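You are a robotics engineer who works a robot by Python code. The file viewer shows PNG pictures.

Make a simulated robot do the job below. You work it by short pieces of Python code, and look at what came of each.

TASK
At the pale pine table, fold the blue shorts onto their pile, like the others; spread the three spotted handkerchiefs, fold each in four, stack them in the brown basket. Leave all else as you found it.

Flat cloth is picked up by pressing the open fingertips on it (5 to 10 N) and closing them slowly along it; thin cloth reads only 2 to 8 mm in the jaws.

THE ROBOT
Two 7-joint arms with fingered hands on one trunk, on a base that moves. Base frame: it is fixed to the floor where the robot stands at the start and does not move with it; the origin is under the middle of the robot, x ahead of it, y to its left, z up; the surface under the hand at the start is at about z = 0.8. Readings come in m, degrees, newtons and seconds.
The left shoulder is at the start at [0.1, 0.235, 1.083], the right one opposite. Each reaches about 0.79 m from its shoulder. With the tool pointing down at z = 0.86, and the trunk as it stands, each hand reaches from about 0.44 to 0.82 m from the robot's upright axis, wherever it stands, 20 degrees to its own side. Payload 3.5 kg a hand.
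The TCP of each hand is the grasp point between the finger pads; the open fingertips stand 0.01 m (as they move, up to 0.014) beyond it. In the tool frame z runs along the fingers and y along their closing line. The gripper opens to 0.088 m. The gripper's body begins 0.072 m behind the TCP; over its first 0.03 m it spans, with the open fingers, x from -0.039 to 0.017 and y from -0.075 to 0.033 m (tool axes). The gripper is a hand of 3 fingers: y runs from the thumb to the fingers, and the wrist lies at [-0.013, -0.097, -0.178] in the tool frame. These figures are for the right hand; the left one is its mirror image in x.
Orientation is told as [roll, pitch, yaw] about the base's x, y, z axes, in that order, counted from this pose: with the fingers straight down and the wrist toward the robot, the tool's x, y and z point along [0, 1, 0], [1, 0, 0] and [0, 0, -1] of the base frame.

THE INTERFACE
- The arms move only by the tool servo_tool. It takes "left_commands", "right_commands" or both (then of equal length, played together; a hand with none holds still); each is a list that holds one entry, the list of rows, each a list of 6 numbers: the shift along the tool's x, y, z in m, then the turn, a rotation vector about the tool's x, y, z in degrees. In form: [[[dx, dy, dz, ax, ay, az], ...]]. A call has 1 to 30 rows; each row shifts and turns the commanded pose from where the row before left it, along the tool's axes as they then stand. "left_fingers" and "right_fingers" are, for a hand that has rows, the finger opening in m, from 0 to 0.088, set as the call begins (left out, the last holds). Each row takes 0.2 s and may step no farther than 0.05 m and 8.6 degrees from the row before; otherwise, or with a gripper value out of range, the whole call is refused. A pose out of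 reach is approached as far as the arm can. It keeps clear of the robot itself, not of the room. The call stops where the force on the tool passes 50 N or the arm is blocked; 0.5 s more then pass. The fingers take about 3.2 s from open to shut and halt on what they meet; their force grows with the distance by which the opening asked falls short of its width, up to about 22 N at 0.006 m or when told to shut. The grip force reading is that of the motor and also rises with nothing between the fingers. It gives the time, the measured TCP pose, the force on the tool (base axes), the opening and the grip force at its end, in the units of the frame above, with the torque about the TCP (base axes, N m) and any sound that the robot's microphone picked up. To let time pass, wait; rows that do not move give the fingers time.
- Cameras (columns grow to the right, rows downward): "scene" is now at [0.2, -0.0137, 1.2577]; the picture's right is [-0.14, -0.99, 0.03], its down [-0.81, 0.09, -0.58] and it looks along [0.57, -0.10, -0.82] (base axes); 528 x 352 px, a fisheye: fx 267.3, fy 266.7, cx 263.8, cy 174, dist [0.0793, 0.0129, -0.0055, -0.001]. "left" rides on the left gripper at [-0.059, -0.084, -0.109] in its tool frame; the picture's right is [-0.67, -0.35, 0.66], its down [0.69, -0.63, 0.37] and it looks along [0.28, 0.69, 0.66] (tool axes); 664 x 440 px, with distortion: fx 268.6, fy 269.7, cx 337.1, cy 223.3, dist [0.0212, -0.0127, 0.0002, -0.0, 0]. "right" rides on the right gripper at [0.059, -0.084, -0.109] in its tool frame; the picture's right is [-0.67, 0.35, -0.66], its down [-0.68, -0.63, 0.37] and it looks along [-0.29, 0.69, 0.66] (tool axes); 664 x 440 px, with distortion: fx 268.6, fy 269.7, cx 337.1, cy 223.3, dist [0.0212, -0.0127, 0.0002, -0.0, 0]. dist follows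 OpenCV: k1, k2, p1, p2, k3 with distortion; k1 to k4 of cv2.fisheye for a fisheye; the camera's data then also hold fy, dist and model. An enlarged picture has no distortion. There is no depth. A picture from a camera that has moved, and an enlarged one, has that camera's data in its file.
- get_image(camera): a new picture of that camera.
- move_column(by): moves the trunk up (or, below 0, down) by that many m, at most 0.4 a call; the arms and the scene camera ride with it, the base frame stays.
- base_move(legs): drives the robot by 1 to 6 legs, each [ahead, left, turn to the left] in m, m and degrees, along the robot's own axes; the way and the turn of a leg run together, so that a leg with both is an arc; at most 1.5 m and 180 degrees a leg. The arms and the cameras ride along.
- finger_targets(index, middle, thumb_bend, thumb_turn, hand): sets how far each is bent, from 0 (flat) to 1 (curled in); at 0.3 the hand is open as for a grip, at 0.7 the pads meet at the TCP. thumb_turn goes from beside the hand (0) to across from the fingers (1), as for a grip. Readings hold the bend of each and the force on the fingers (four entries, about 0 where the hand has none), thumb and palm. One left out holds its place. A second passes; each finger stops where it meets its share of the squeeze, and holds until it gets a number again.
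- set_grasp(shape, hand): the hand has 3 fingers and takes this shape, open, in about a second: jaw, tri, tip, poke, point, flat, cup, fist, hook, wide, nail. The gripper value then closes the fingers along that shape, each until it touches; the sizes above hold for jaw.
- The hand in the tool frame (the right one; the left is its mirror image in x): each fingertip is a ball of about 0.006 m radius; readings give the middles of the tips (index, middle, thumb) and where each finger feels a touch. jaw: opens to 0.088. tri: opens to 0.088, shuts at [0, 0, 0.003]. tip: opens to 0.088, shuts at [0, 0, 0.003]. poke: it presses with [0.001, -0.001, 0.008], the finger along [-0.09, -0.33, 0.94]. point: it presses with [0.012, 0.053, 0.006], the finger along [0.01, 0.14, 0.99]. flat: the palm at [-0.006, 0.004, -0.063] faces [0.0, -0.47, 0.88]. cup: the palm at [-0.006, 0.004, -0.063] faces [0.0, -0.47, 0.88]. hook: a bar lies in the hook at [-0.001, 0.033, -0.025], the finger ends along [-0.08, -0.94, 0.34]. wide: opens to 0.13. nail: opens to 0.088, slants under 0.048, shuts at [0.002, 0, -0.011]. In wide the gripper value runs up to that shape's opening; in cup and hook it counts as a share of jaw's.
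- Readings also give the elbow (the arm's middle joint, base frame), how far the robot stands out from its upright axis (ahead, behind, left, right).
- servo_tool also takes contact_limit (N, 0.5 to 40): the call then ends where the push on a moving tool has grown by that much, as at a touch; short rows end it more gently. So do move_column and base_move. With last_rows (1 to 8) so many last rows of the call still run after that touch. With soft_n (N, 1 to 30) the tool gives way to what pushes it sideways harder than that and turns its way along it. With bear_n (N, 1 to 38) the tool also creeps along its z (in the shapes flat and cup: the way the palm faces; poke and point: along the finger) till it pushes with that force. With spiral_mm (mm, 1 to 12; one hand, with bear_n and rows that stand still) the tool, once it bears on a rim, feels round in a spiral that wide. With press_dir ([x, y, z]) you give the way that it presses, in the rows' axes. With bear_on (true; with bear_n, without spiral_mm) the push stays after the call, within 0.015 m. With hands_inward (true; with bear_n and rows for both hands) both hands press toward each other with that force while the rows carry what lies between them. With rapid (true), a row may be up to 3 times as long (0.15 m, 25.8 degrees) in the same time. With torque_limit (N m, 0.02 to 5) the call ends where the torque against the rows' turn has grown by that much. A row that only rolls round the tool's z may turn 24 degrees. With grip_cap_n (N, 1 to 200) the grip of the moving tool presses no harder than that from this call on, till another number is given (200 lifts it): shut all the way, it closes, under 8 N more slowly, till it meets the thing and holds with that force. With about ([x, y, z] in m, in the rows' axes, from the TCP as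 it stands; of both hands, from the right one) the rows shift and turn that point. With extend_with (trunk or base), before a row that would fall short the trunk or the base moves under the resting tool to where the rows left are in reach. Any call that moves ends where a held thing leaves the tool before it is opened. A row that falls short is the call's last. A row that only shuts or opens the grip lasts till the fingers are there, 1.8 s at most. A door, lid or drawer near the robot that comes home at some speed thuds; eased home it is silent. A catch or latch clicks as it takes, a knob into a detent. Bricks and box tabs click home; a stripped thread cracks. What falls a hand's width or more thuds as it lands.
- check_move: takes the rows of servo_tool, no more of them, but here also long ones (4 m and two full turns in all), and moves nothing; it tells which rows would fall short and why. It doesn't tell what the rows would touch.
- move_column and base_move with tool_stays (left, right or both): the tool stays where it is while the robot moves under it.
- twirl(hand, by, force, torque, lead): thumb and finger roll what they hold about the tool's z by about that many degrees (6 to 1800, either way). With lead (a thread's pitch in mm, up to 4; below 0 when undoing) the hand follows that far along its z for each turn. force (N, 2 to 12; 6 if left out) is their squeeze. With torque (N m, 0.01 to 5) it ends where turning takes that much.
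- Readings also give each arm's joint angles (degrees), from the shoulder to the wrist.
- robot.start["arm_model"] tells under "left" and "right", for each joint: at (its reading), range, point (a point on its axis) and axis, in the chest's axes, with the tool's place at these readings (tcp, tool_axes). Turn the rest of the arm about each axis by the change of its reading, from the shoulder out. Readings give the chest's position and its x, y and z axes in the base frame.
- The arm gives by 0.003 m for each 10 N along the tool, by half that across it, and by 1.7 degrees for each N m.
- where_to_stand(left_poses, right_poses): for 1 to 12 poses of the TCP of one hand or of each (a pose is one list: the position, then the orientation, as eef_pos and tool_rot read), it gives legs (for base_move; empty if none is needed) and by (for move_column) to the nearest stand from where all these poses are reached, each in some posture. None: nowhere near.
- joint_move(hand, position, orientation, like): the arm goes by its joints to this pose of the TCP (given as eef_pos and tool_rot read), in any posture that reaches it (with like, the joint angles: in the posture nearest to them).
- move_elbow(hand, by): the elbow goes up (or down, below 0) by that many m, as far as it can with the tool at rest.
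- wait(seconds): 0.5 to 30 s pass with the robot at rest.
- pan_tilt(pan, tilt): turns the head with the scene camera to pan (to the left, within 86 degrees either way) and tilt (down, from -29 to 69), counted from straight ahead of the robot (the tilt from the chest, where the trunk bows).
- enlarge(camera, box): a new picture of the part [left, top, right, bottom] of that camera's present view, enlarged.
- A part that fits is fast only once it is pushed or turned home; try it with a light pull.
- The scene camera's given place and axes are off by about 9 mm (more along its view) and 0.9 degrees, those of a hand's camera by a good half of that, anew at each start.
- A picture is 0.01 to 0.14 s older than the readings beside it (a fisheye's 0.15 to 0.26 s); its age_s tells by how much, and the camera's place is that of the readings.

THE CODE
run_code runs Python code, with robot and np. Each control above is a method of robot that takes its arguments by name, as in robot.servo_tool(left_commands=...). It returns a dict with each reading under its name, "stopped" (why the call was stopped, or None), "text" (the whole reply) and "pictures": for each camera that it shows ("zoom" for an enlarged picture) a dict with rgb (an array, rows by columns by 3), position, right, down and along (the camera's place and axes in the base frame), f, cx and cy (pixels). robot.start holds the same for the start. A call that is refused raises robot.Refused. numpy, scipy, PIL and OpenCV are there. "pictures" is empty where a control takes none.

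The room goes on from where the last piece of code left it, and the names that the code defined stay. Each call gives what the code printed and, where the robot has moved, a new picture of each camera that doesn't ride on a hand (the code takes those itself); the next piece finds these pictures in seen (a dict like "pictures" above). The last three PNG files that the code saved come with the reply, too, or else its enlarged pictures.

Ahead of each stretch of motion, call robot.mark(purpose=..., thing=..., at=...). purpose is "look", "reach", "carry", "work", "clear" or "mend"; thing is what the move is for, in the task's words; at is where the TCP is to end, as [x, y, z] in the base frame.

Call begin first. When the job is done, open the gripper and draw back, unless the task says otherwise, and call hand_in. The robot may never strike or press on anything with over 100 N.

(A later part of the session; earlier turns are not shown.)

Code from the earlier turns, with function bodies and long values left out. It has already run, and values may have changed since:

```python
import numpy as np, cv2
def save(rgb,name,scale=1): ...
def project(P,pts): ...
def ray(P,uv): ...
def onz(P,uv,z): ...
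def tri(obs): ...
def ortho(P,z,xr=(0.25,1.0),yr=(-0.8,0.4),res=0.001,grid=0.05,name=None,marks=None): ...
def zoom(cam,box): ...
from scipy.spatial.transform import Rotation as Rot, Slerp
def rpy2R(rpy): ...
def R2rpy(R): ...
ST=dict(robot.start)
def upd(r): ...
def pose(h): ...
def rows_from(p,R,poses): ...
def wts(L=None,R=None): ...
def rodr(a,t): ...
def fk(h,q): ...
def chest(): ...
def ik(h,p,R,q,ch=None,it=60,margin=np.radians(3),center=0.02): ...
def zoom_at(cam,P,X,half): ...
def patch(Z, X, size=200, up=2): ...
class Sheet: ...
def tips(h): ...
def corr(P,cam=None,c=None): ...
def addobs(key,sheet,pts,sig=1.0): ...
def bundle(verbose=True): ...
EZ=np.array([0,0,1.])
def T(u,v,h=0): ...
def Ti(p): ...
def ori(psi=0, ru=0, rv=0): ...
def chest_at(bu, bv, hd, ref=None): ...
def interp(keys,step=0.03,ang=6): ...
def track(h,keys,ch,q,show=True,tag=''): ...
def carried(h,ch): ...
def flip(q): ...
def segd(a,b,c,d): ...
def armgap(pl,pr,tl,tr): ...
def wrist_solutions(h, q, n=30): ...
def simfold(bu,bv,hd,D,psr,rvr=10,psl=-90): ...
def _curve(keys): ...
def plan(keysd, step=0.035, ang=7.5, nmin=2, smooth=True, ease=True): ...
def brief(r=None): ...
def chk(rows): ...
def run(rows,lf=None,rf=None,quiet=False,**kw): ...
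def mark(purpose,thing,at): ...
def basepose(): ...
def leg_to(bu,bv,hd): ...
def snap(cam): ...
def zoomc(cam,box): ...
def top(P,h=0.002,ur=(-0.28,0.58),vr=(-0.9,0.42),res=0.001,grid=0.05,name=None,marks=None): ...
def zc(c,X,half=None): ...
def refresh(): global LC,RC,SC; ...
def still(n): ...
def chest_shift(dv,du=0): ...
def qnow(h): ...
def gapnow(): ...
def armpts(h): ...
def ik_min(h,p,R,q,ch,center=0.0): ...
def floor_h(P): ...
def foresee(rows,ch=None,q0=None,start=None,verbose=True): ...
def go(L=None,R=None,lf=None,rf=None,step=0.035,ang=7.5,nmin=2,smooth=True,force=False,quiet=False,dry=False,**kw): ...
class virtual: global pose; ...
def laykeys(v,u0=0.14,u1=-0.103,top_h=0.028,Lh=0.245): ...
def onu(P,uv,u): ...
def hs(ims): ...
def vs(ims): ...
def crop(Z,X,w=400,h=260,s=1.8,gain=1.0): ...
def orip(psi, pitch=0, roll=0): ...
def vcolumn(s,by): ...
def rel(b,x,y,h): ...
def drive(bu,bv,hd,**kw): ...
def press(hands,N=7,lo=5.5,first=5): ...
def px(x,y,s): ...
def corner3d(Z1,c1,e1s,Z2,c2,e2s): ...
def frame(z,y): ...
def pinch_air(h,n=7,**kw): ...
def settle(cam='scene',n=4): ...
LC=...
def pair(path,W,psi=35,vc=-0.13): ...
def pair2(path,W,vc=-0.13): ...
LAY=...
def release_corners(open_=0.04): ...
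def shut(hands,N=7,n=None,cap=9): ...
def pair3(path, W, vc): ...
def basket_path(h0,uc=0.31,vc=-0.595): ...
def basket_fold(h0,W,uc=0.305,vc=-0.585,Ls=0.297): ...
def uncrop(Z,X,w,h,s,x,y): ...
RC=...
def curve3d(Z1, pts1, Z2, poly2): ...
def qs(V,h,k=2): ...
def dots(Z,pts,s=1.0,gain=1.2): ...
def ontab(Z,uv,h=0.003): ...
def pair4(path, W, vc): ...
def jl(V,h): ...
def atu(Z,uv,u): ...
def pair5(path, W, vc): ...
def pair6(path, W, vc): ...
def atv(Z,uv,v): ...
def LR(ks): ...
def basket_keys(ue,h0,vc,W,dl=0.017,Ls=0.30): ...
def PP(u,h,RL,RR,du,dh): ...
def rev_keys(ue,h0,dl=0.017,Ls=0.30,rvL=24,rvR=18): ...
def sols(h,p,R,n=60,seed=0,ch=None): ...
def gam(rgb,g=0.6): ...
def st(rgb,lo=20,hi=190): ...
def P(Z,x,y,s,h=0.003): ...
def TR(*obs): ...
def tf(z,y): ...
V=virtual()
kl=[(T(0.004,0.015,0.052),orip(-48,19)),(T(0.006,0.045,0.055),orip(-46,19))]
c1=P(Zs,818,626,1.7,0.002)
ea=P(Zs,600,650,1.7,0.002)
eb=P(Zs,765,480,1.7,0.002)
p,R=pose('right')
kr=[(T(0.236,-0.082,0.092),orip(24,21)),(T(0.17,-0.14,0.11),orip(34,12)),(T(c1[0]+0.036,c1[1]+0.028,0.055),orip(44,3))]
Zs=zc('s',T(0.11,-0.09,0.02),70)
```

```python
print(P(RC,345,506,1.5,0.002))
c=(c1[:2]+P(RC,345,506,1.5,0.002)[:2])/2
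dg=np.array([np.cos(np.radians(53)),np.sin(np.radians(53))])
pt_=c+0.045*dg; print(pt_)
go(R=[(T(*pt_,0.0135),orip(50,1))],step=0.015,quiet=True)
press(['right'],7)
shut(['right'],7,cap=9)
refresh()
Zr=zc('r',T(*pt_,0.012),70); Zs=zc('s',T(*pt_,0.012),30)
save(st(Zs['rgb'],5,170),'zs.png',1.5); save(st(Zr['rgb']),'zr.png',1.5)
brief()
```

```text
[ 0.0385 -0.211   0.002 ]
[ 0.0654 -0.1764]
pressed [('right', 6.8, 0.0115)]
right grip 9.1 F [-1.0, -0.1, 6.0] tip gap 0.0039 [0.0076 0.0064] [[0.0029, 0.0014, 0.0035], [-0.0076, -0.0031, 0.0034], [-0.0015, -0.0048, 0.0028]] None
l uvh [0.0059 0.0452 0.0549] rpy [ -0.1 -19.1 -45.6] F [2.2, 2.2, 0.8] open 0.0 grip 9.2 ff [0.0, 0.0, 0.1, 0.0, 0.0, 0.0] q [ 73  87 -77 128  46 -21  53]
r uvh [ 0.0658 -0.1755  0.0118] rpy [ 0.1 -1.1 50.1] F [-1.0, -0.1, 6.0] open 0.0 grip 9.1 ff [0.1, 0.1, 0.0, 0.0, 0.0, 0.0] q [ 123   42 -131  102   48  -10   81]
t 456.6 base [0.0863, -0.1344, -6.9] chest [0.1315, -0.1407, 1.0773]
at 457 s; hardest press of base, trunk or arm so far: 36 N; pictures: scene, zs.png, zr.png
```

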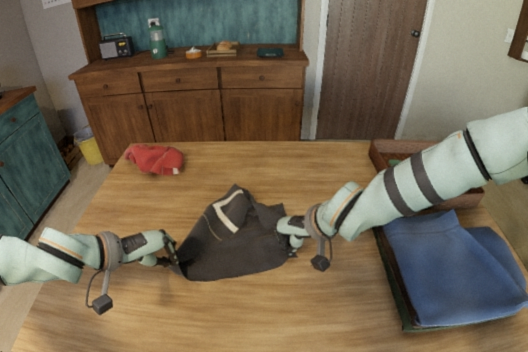

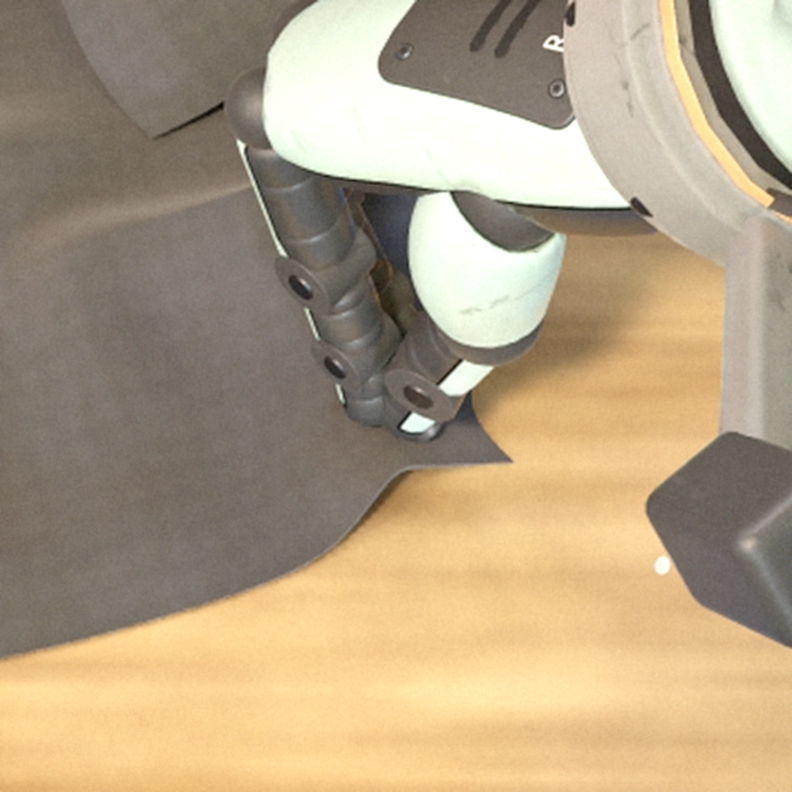

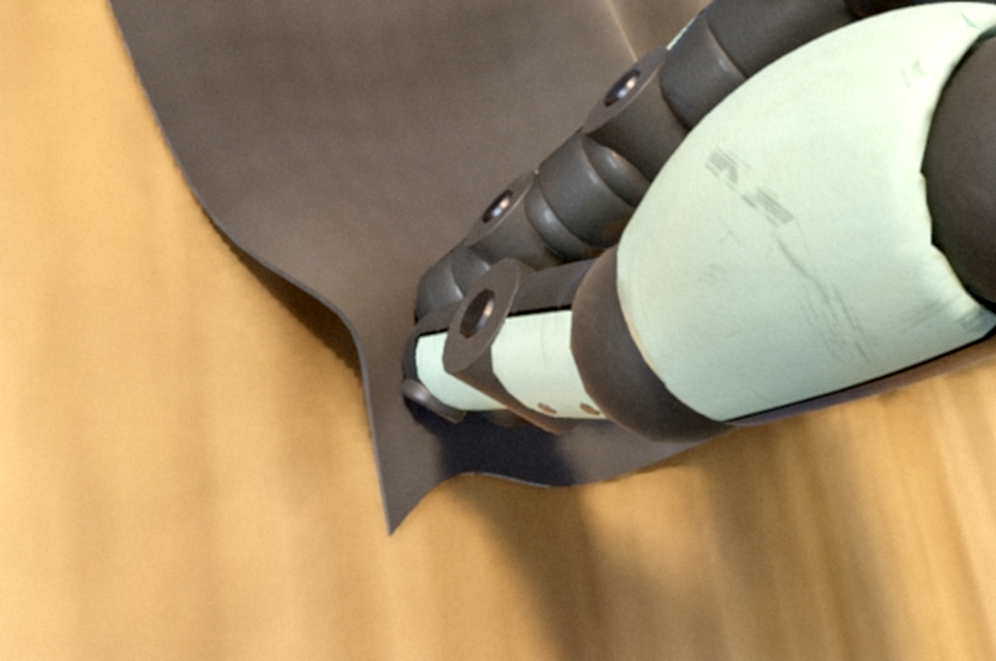

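```python
mark('mend','gray spotted handkerchief',T(0.066,-0.176,0.012))
go(R=[(T(0.0658,-0.1755,0.0112),orip(50,1))],rf=0.04,nmin=7,quiet=True)
print(ST.keys())
brief()
go(R=[(T(0.0658,-0.1755,0.0112),orip(50,-2))],nmin=2,quiet=True)
press(['right'],7)
brief(); print(np.round(np.array(ST['right_fingertips']),4))
refresh()
Zs=zc('s',T(*pt_,0.012),36)
save(st(Zs['rgb'],5,170),'zs.png',1.5)
```

```text
dict_keys(['stopped', 'text', 'time', 'left_eef_pos', 'left_tool_rot', 'left_ft_force', 'left_moment', 'left_opening', 'left_grip_force', 'left_shape', 'left_bend', 'left_finger forces', 'left_fingertips', 'left_joint angles', 'left_elbow', 'right_eef_pos', 'right_tool_rot', 'right_ft_force', 'right_moment', 'right_opening', 'right_grip_force', 'right_shape', 'right_bend', 'right_finger forces', 'right_fingertips', 'right_joint angles', 'right_elbow', 'trunk travel left (down, up)', 'robot x, y, heading', 'stands out', 'chest position', 'chest axes', 'head pan, tilt', 'pictures', 'arm_model', "left joints allow a turn about the tool's z of", "right joints allow a turn about the tool's z of", 'left_mean force', 'right_mean force', 'stops so far', 'stopped in row 13 (left hand)', 'the left forearm leant on something, up to 42 N', 'hardest press of base, trunk or arm so far', 'stopped in row 8 (left hand)', 'the left forearm leant on something, up to 39 N', 'left_touch', 'right_touch'])
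l uvh [0.0057 0.0453 0.055 ] rpy [ -0.1 -19.1 -45.6] F [1.3, 1.0, 1.2] open 0.0 grip 9.1 ff [0.0, 0.0, 0.1, 0.0, 0.0, 0.0] q [ 73  87 -78 128  46 -21  53]
r uvh [ 0.0658 -0.1755  0.0113] rpy [ 0.1 -0.8 50. ] F [-1.4, -0.2, 7.6] open 0.0406 grip 0.1 ff [0.0, 0.1, 0.0, 0.0, 6.4, 0.0] q [ 124   42 -132  101   48   -9   81]
t 460.2 base [0.0863, -0.1344, -6.9] chest [0.131, -0.1405, 1.0774]
pressed [('right', 6.3, 0.0125)]
l uvh [0.0055 0.0452 0.0553] rpy [ -0.1 -19.1 -45.6] F [1.7, 0.9, 0.9] open 0.0 grip 9.4 ff [0.0, 0.0, 0.2, 0.0, 0.1, 0.1] q [ 73  87 -78 128  46 -21  53]
r uvh [ 0.0664 -0.1752  0.0125] rpy [-0.3  1.3 50.2] F [-1.4, 0.3, 6.3] open 0.0384 grip 0.0 ff [0.1, 0.1, 0.0, 0.0, 0.0, 0.0] q [ 127   38 -137  100   51   -6   81]
t 462.5 base [0.0863, -0.1344, -6.9] chest [0.1309, -0.1406, 1.0774]
[[ 0.0049  0.0257  0.004 ]
 [-0.0083  0.0258  0.0038]
 [-0.0002 -0.0257  0.003 ]]
at 463 s; hardest press of base, trunk or arm so far: 36 N; pictures: scene, zs.png
```

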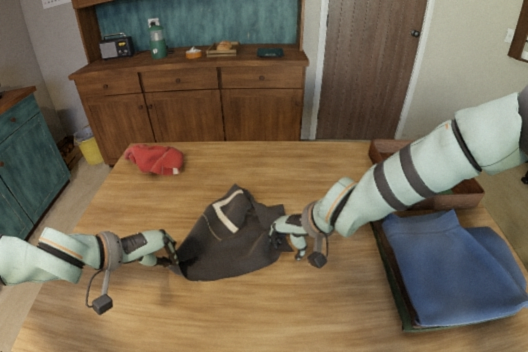

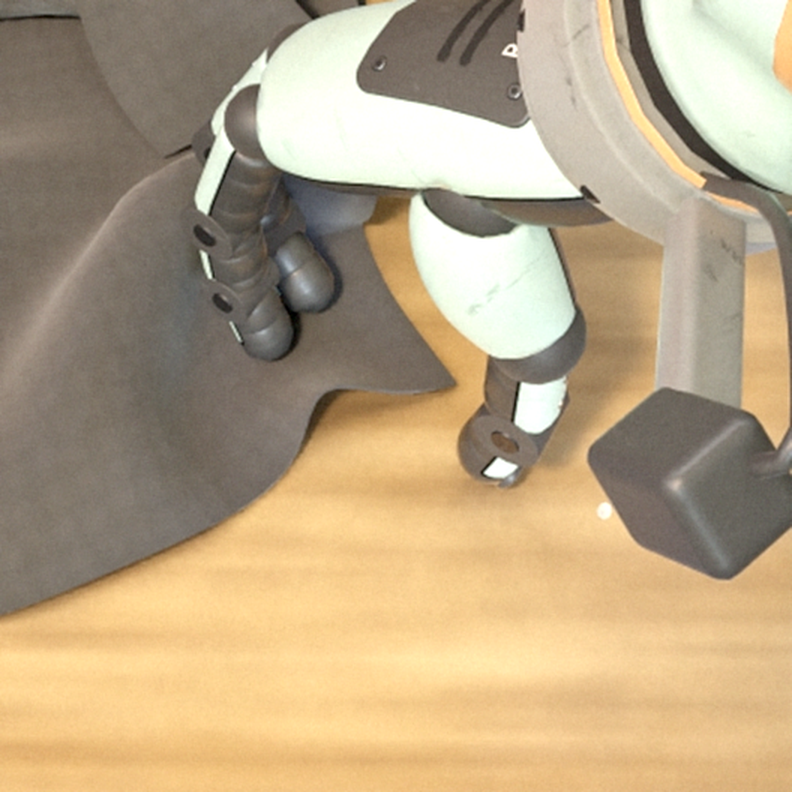

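```python
Zr=zc('r',T(0.07,-0.175,0.006),70)
save(st(Zr['rgb']),'zr.png',1.5)
print([ (np.round(Ti(t),4)).tolist() for t in tips('right')])
```

```text
[[0.0791, -0.1524, 0.0079], [0.0893, -0.1608, 0.0082], [0.0501, -0.1951, 0.0101]]
at 463 s; hardest press of base, trunk or arm so far: 36 N; pictures: zr.png
```

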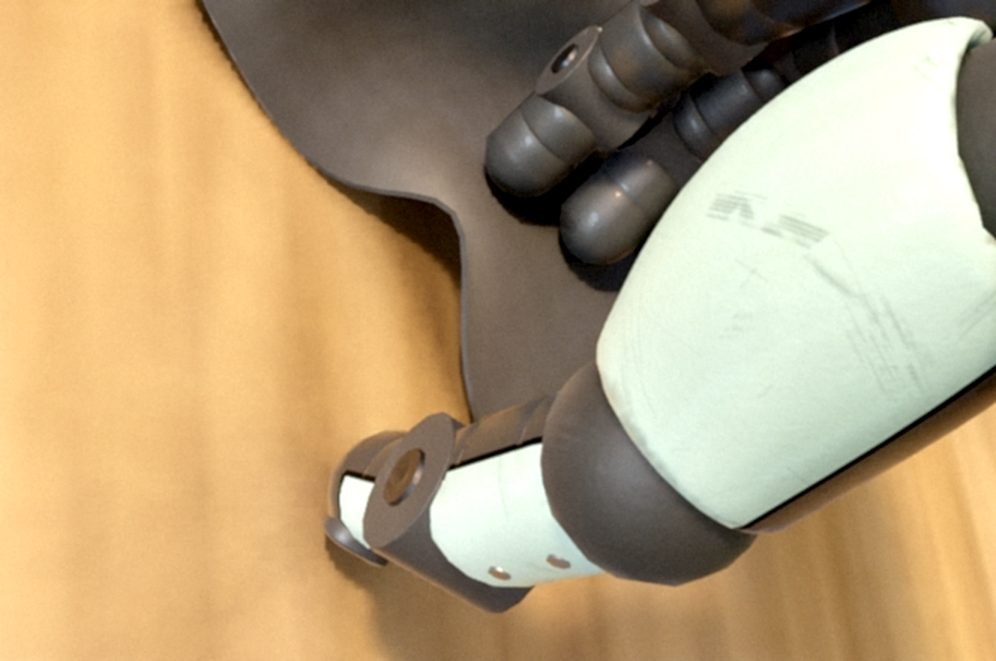

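```python
tipc=P(Zs,455,384,1.5,0.003); print(tipc,P(Zs,330,392,1.5,0.011),P(Zs,365,235,1.5,0.003),P(Zs,130,190,1.5,0.016),P(Zs,165,157,1.5,0.012))
dg=np.array([np.cos(np.radians(48)),np.sin(np.radians(48))])
pt_=tipc[:2]+0.041*dg; print(pt_)
mark('mend','gray spotted handkerchief',T(*pt_,0.013))
p,_=pose('right'); p=Ti(p)
go(R=[(T(p[0]+0.002,p[1]+0.002,0.021),orip(50,-2)),(T(pt_[0]-0.002,pt_[1]-0.002,0.023),orip(48,-2)),(T(*pt_,0.0145),orip(48,-2))],step=0.012,quiet=True)
press(['right'],8)
brief(); print([ (np.round(Ti(t),4)).tolist() for t in tips('right')])
refresh()
Zs=zc('s',T(*pt_,0.012),36); Zr=zc('r',T(*pt_,0.006),80)
save(st(Zs['rgb'],5,170),'zs.png',1.5); save(st(Zr['rgb']),'zr.png',1.5)
```

```text
[ 0.0689 -0.1921  0.003 ] [ 0.0614 -0.1655  0.011 ] [ 0.1067 -0.1757  0.003 ] [ 0.1083 -0.1246  0.016 ] [ 0.1206 -0.1322  0.012 ]
[ 0.0963 -0.1616]
pressed [('right', 8.3, 0.0127)]
l uvh [0.0056 0.0453 0.055 ] rpy [ -0.1 -19.1 -45.6] F [1.9, 0.9, -0.2] open 0.0 grip 9.3 ff [0.0, 0.0, 0.0, 0.0, 0.0, 0.0] q [ 73  87 -78 128  46 -21  53]
r uvh [ 0.096  -0.1617  0.0127] rpy [ 0.4  2.1 47.9] F [-2.5, -0.4, 8.3] open 0.0379 grip 0.0 ff [0.1, 0.0, 0.0, 0.0, 0.1, 0.0] q [ 130   28 -145   91   55    5   83]
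t 465.3 base [0.0863, -0.1344, -6.9] chest [0.1309, -0.1404, 1.0774]
[[0.1089, -0.14, 0.0077], [0.1197, -0.1483, 0.0086], [0.0788, -0.181, 0.0106]]
at 465 s; hardest press of base, trunk or arm so far: 36 N; pictures: scene, zs.png, zr.png
```

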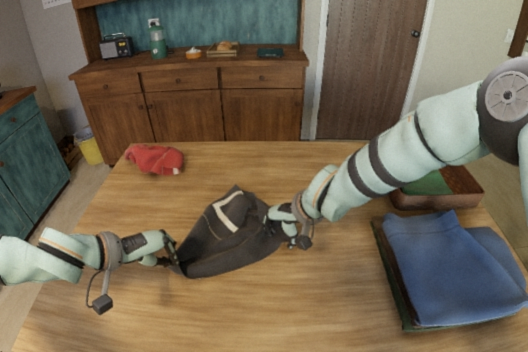

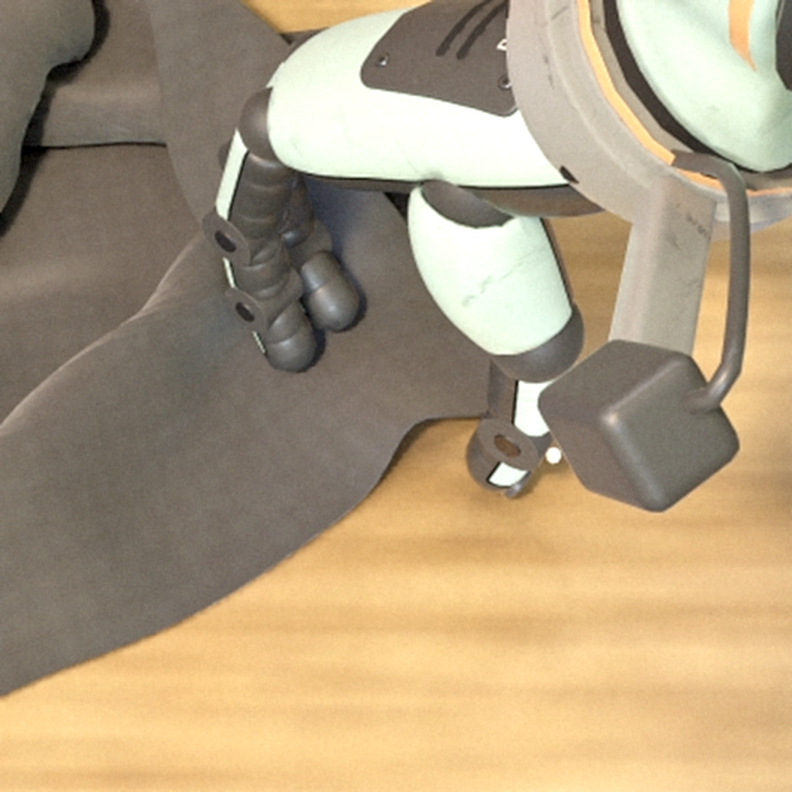

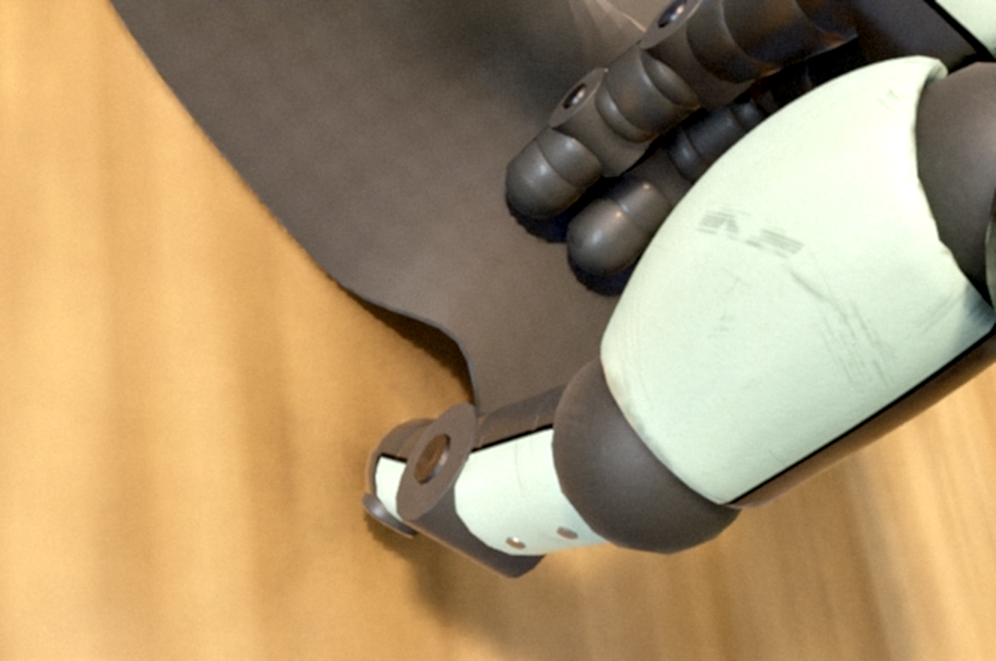

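```python
poly=[px(x,y,1.5) for x,y in [(487,416),(460,417),(435,419),(415,425),(402,442),(390,465),(372,490),(340,520),(300,550),(200,612)]]
pts=[px(x,y,1.5) for x,y in [(478,410),(472,380),(464,352),(452,333),(430,322),(395,310),(360,297),(330,275),(270,210)]]
for o in curve3d(Zr,pts,Zs,poly): print(o)
```

```text
(array([ 0.097 , -0.1711, -0.0021]), 0.1)
(array([ 0.0864, -0.1692,  0.0117]), 0.1)
(array([ 0.0804, -0.1669,  0.019 ]), 0.2)
(array([ 0.0781, -0.1648,  0.0203]), 0.2)
(array([ 0.0765, -0.1629,  0.0184]), 0.3)
(array([ 0.074 , -0.1605,  0.0148]), 0.3)
(array([ 0.0719, -0.1577,  0.0106]), 0.2)
(array([ 0.0692, -0.1543,  0.0087]), 0.2)
(array([ 0.0597, -0.1475,  0.0128]), 0.2)
at 465 s; hardest press of base, trunk or arm so far: 36 N; pictures: none, as the robot has not moved
```

```python
tl=np.array(ST['right_fingertips']); I0=tips('right')[0].copy()
for roll in (-4,4):
    R=orip(37,0.6,roll); p=I0-R@tl[0]
    print(roll,[np.round(Ti(p+R@t),4).tolist() for t in tl])
```

```text
-4 [[0.1089, -0.14, 0.0077], [0.1186, -0.1496, 0.0087], [0.074, -0.1771, 0.0083]]
4 [[0.1089, -0.14, 0.0077], [0.1172, -0.1508, 0.0087], [0.0692, -0.1719, 0.0083]]
at 465 s; hardest press of base, trunk or arm so far: 36 N; pictures: none, as the robot has not moved
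```

```python
def roty(R,a): return R@Rot.from_euler('y',a,degrees=True).as_matrix()
for a in (-3,3):
    R=roty(orip(38,0.6),a); p=I0-R@tl[0]
    print(a,[np.round(Ti(p+R@t),4).tolist() for t in tl])
best=max((-3,3),key=lambda a:Ti(I0-roty(orip(38,0.6),a)@tl[0]+roty(orip(38,0.6),a)@tl[1])[2])
R1=roty(orip(47,0.0),best); R2=roty(orip(38,0.8),best)
go(R=[(I0-R1@tl[0]-0.0008*EZ,R1),(I0-R2@tl[0]-0.0008*EZ,R2)],step=0.01,ang=4,quiet=True)
brief(); print([ (np.round(Ti(t),4)).tolist() for t in tips('right')])
refresh()
Zs=zc('s',T(*pt_,0.012),36); Zr=zc('r',T(*pt_,0.006),80)
save(st(Zs['rgb'],5,170),'zs.png',1.5); save(st(Zr['rgb']),'zr.png',1.5)
```

```text
-3 [[0.1089, -0.14, 0.0077], [0.1181, -0.15, 0.0094], [0.0721, -0.1752, 0.0086]]
3 [[0.1089, -0.14, 0.0077], [0.1181, -0.1501, 0.008], [0.0722, -0.1752, 0.008]]
l uvh [0.0057 0.0454 0.0549] rpy [ -0.1 -19.1 -45.6] F [1.2, 1.5, -0.2] open 0.0 grip 9.2 ff [0.1, 0.0, 0.0, 0.0, 0.1, 0.0] q [ 73  87 -78 128  46 -21  53]
r uvh [ 0.0927 -0.1593  0.0112] rpy [-3.4 -0.5 37.8] F [1.1, 0.2, 9.0] open 0.0414 grip 0.1 ff [0.8, 0.0, 0.0, 0.0, 1.9, 0.0] q [ 124   36 -130   97   56  -23   92]
t 466.6 base [0.0864, -0.1344, -6.9] chest [0.1312, -0.1405, 1.0773]
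[[0.1115, -0.1399, 0.0084], [0.1199, -0.1499, 0.0093], [0.0722, -0.1773, 0.0095]]
at 467 s; hardest press of base, trunk or arm so far: 36 N; pictures: scene, zs.png, zr.png
```

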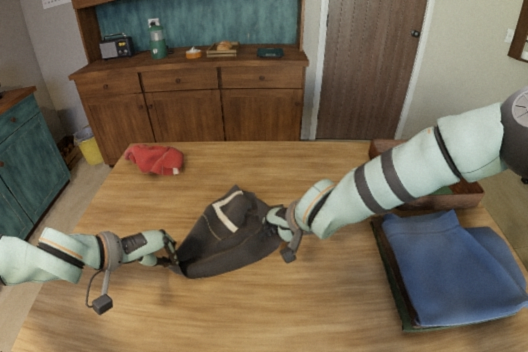

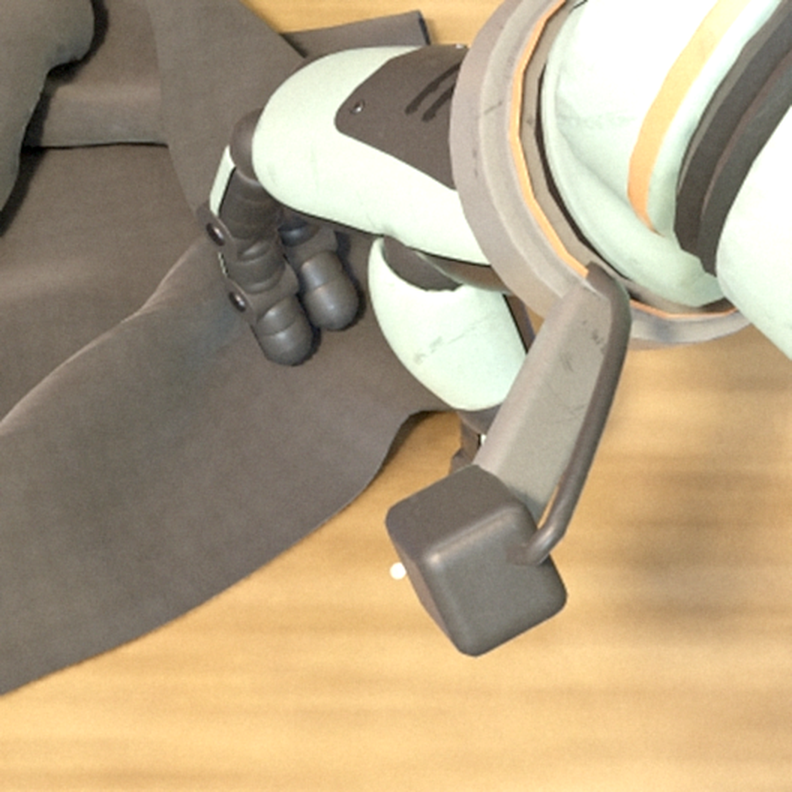

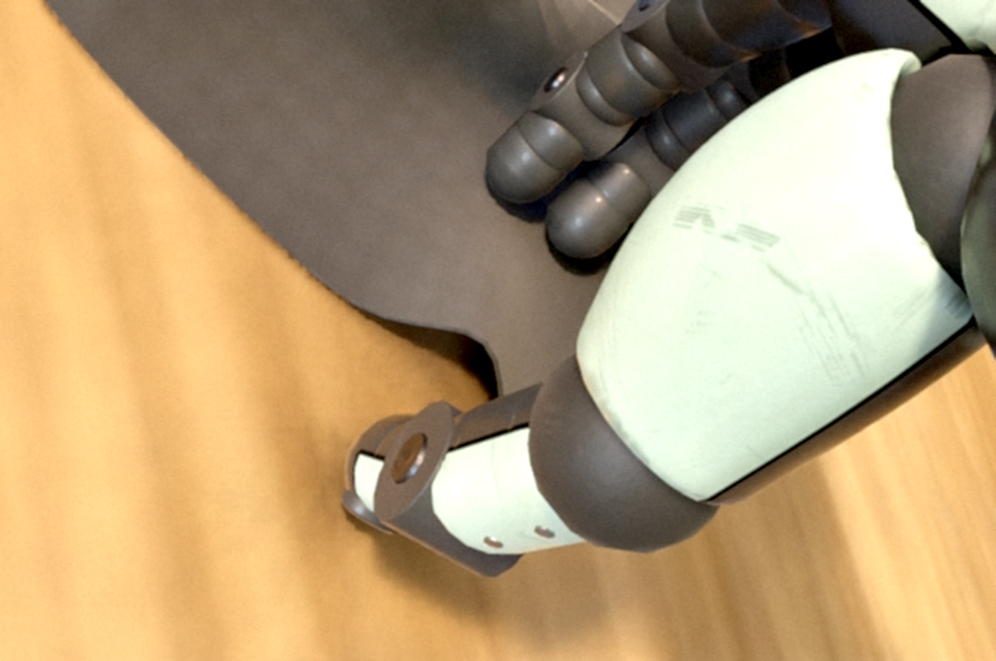

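```python
shut(['right'],7,cap=9)
refresh()
p=Ti(pose('right')[0])
Zs=zc('s',T(*p),30); Zr=zc('r',T(*p),70); Zl=zc('l',T(*p),45)
save(st(Zs['rgb'],5,170),'zs.png',1.5); save(st(Zr['rgb']),'zr.png',1.5); save(st(Zl['rgb'],10,220),'zl.png',1.5)
brief()
```

```text
right grip 9.1 F [-3.2, -0.6, 6.1] tip gap 0.0058 [0.0113 0.0079] [[0.007, 0.0024, 0.0026], [-0.0077, -0.003, 0.0032], [-0.0004, -0.0061, 0.0031]] None
l uvh [0.0058 0.0453 0.055 ] rpy [ -0.1 -19.1 -45.6] F [1.4, 1.2, -0.8] open 0.0 grip 9.2 ff [0.0, 0.0, 0.0, 0.0, 0.0, 0.1] q [ 73  87 -78 128  46 -21  53]
r uvh [ 0.0921 -0.1592  0.0115] rpy [-3.3 -0.3 37.8] F [-3.2, -0.6, 6.1] open 0.0 grip 9.1 ff [0.0, 0.0, 0.1, 0.1, 7.6, 0.0] q [ 124   36 -130   97   56  -23   91]
t 470.9 base [0.0863, -0.1344, -6.9] chest [0.1313, -0.1406, 1.0773]
at 471 s; hardest press of base, trunk or arm so far: 36 N; pictures: scene, zs.png, zr.png, zl.png
```

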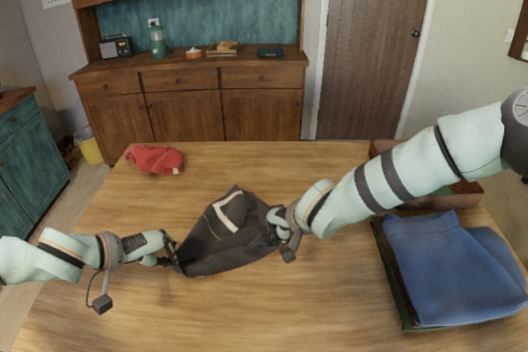

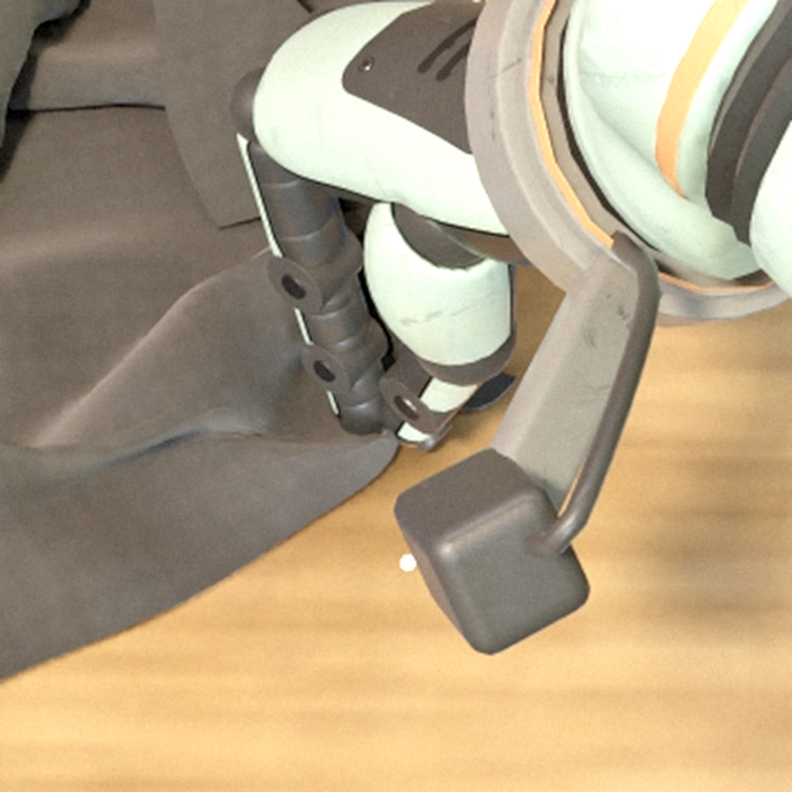

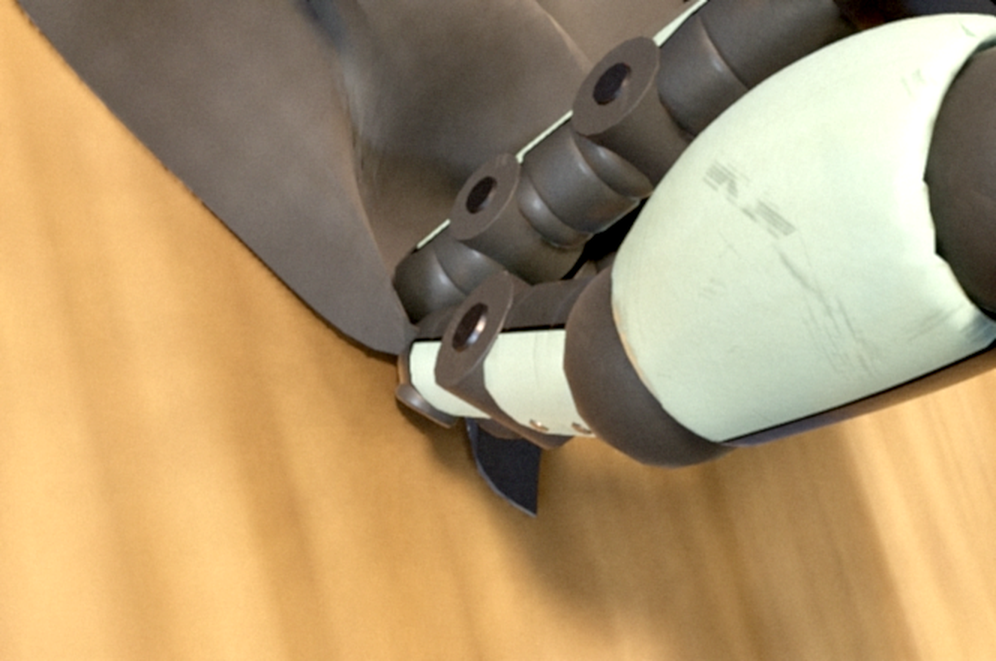

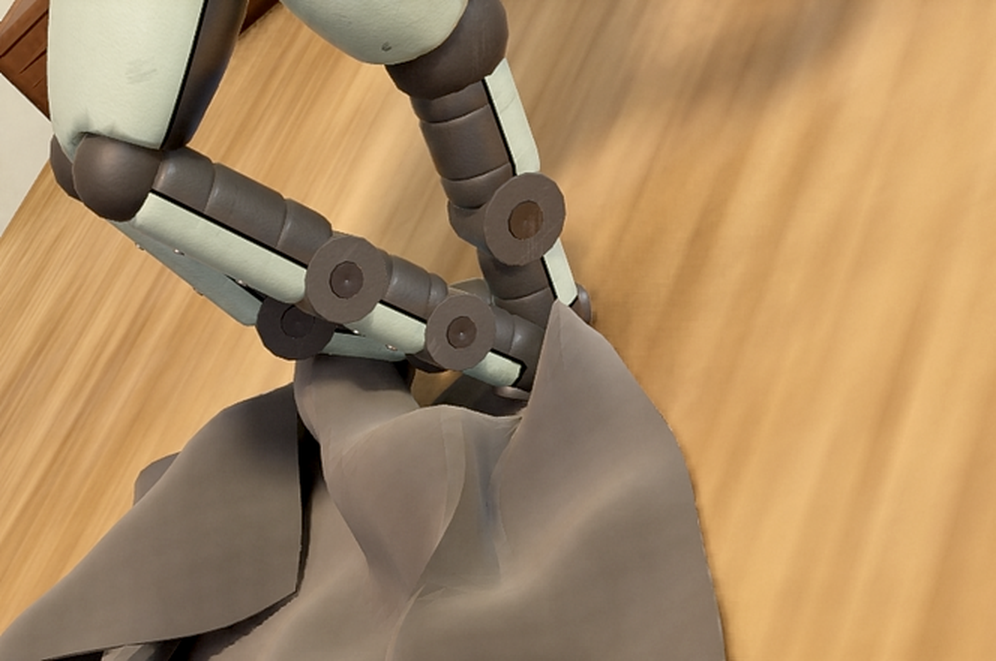

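```python
mark('work','gray spotted handkerchief',T(0.10,-0.21,0.09))
go(L=[(T(0.03,0.04,0.075),orip(-44,19)),(T(0.06,0.03,0.10),orip(-42,19))],R=[(T(0.093,-0.166,0.04),orip(37,4)),(T(0.095,-0.19,0.09),orip(36,12))],step=0.016,quiet=True)
refresh()
p=Ti(pose('right')[0])
Zs=zc('s',T(0.1,-0.08,0.06),75); Zr=zc('r',T(*p),90)
save(st(Zs['rgb'],5,170),'zs.png',1.7); save(st(Zr['rgb']),'zr.png',1.5)
brief(); print(np.round(np.array(ST['right_fingertips']),4),np.round(np.array(ST['left_fingertips']),4))
```

```text
l uvh [0.0607 0.0294 0.0997] rpy [  0.  -18.8 -42.4] F [2.0, 0.3, -1.0] open 0.0 grip 8.6 ff [0.0, 0.0, 0.0, 0.0, 0.0, 0.0] q [ 87  82 -82 120  62 -26  48]
r uvh [ 0.0947 -0.1911  0.087 ] rpy [  0.  -11.7  36.2] F [-1.1, 1.5, -1.3] open 0.0 grip 8.8 ff [0.1, 0.0, 0.1, 0.0, 0.1, 0.0] q [ 122   55 -120  110   44  -28   95]
t 473.1 base [0.0863, -0.1344, -6.9] chest [0.1324, -0.1411, 1.0773]
[[ 0.007   0.0007  0.0035]
 [-0.0077 -0.003   0.0032]
 [-0.0003 -0.006   0.0032]] [[-0.0046  0.0001  0.0033]
 [ 0.011   0.001   0.0051]
 [-0.0007 -0.0036  0.003 ]]
at 473 s; hardest press of base, trunk or arm so far: 36 N; pictures: scene, zs.png, zr.png
```

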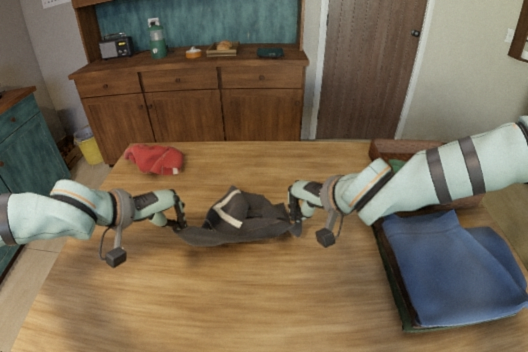

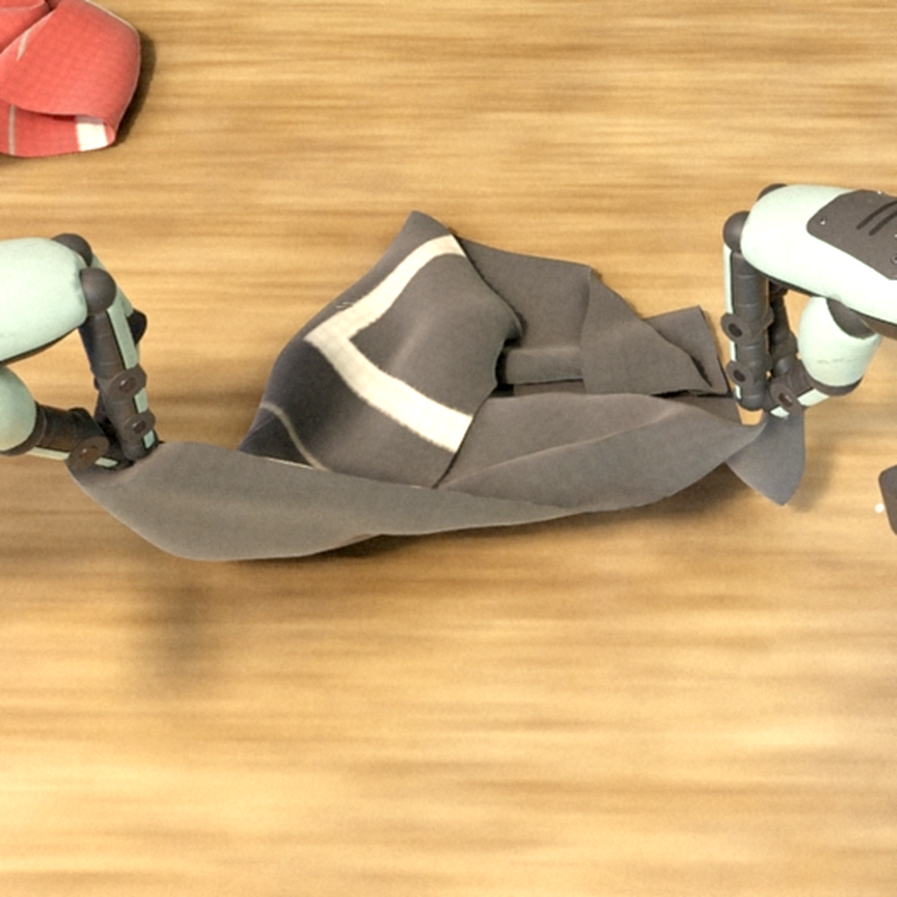

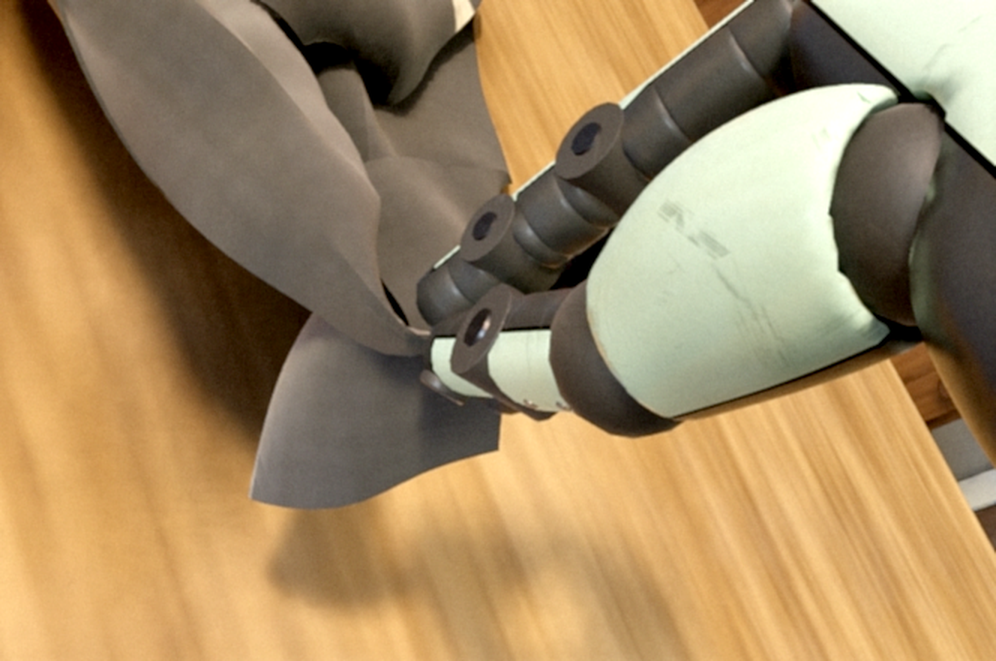

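```python
mark('work','gray spotted handkerchief',T(0.235,-0.255,0.37))
kl,kr=pair2([(0.13,0.19,37,24),(0.19,0.29,36,34),(0.235,0.37,35,42)],0.252,vc=-0.125) if False else (None,None)
out=pair2([(0.235,0.37,35,42)],0.252,vc=-0.13); print(type(out), len(out))
kl=[(T(0.125,0.015,0.19),orip(-39,25)),(T(0.19,0.002,0.29),orip(-36,34)),(T(0.235,-0.004,0.37),orip(-35,42))]
kr=[(T(0.135,-0.225,0.185),orip(36,22)),(T(0.19,-0.248,0.29),orip(35,34)),(T(0.235,-0.256,0.37),orip(35,42))]
go(L=kl,R=kr,step=0.025,quiet=True)
refresh()
Zs=zc('s',T(0.235,-0.13,0.22),105)
save(st(Zs['rgb'],5,200),'zs.png',1.7); save(RC['rgb'],'rc.png',1.5); save(LC['rgb'],'lc.png',1.5)
brief()
```

```text
<class 'tuple'> 2
l uvh [ 0.2342 -0.0031  0.3704] rpy [  0.1 -42.1 -34.6] F [0.1, -0.3, 1.2] open 0.0 grip 8.8 ff [0.0, 0.0, 0.0, 0.0, 0.0, 0.0] q [110  66 -75  81  96 -25  22]
r uvh [ 0.233  -0.2575  0.3704] rpy [ -0.1 -42.1  34.9] F [0.5, 3.2, -0.1] open 0.0 grip 8.6 ff [0.0, 0.0, 0.0, 0.1, 0.1, 0.0] q [ 141   62 -126   81   44    6   83]
t 477.4 base [0.0863, -0.1344, -6.9] chest [0.1327, -0.1417, 1.0773]
at 478 s; hardest press of base, trunk or arm so far: 36 N; pictures: scene, zs.png, rc.png, lc.png
```

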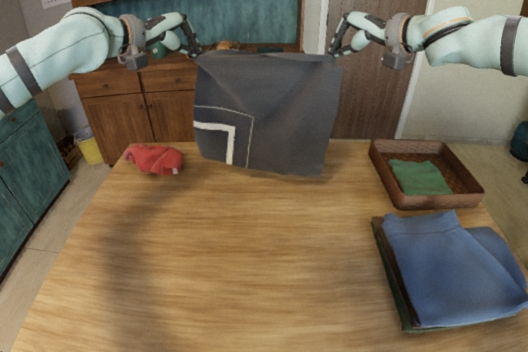

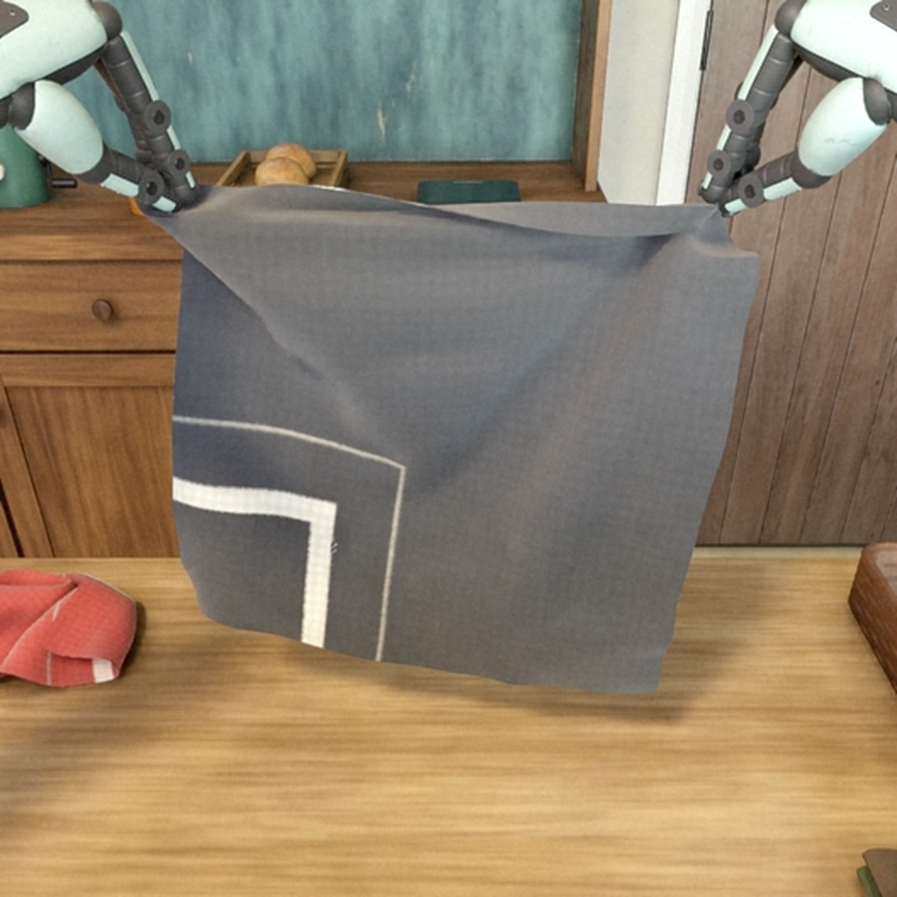

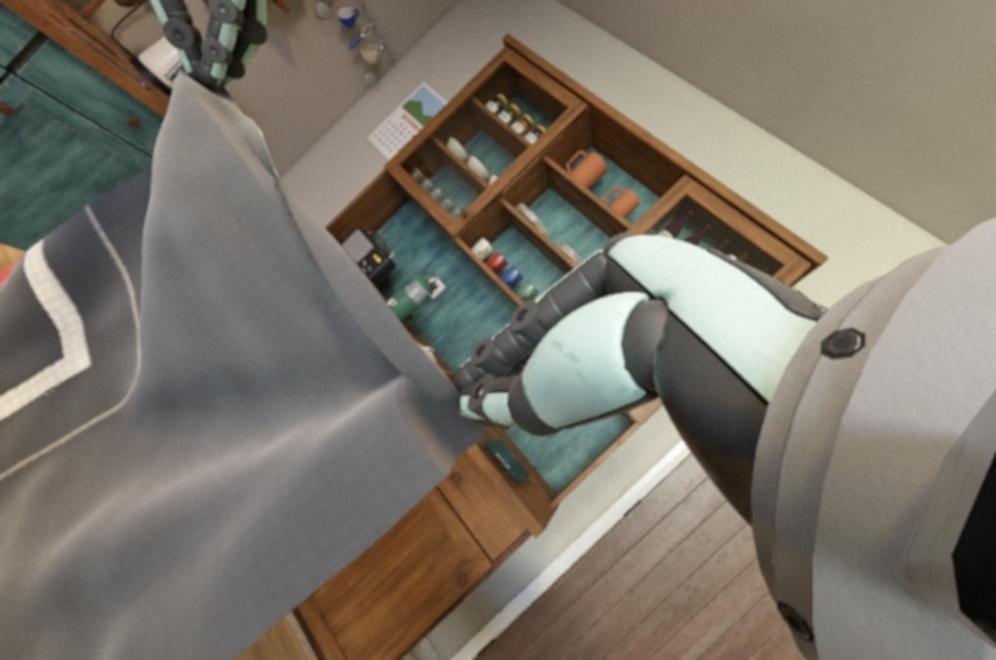

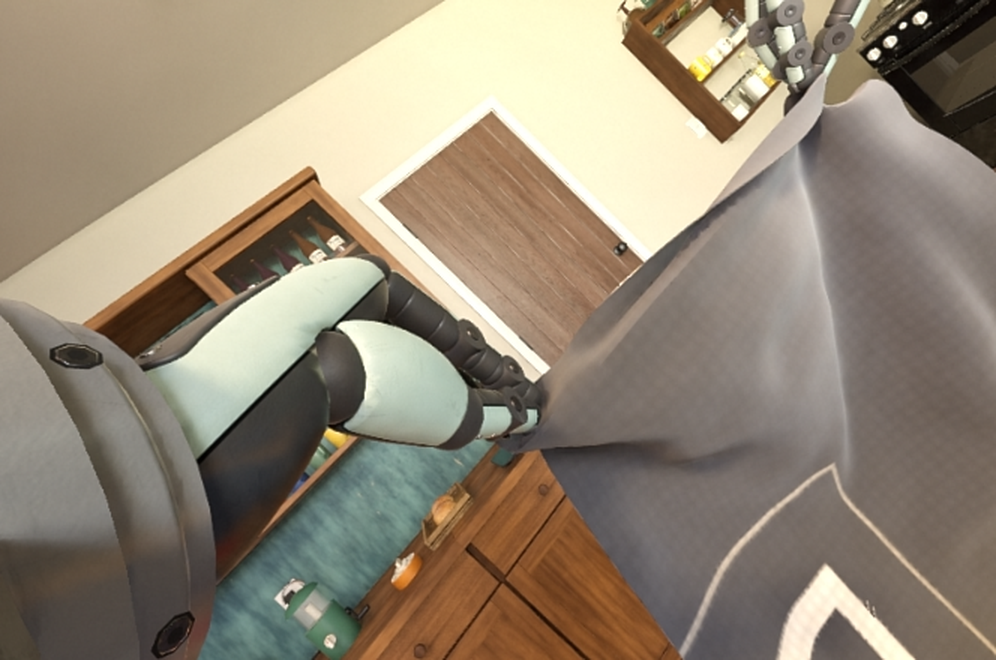

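```python
mark('work','gray spotted handkerchief',T(-0.048,-0.26,0.018))
print(LAY)
LAYg=[(0.25,0.31,35,42),(0.225,0.268,35,34),(0.135,0.195,35,25),(0.035,0.105,36,18),(-0.03,0.04,37,15),(-0.044,0.022,37,15)]
kl,kr=pair2(LAYg,0.256,vc=-0.13)
go(L=kl,R=kr,step=0.028,dry=True)
```

```text
[(0.245, 0.315, 35, 42), (0.22, 0.275, 35, 34), (0.13, 0.2, 35, 25), (0.03, 0.105, 35, 18), (-0.035, 0.035, 35, 15), (-0.048, 0.018, 35, 15)]
foresee {'left': {'arm': 0.169, 'cam': 0.106, 'err': np.float64(0.0), 'q': [70, 76, -79, 139, 31, -52, 86], 'elb': [-0.22, 0.36, 0.26]}, 'right': {'arm': 0.109, 'cam': 0.106, 'err': np.float64(0.0), 'q': [94, 76, -108, 139, 17, -49, 107], 'elb': [-0.19, -0.59, 0.32]}} gap 0.213
21 rows: every row is in reach
at 478 s; hardest press of base, trunk or arm so far: 36 N; pictures: scene
```

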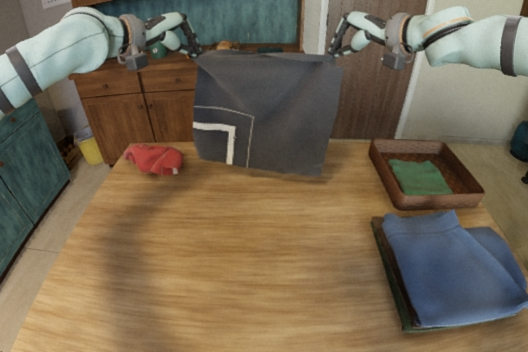

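```python
go(L=kl,R=kr,step=0.028,quiet=True)
refresh()
Zs=zc('s',T(0.085,-0.13,0.0),95)
save(st(Zs['rgb'],5,190),'zs.png',1.8); save(RC['rgb'],'rc.png',1.5); save(LC['rgb'],'lc.png',1.5)
brief()
```

```text
l uvh [-0.0437 -0.0023  0.0218] rpy [ -0.3 -15.  -37.1] F [1.1, 0.5, 1.9] open 0.0 grip 8.5 ff [0.1, 0.0, 0.0, 0.1, 0.1, 0.1] q [ 70  77 -79 140  31 -52  86]
r uvh [-0.0427 -0.256   0.0215] rpy [  0.  -15.4  37. ] F [1.4, 2.3, 1.7] open 0.0 grip 8.9 ff [0.1, 0.0, 0.0, 0.0, 0.1, 0.0] q [  96   76 -109  140   16  -50  108]
t 484.3 base [0.0863, -0.1344, -6.9] chest [0.1318, -0.1416, 1.0768]
at 484 s; hardest press of base, trunk or arm so far: 36 N; pictures: scene, zs.png, rc.png, lc.png
```

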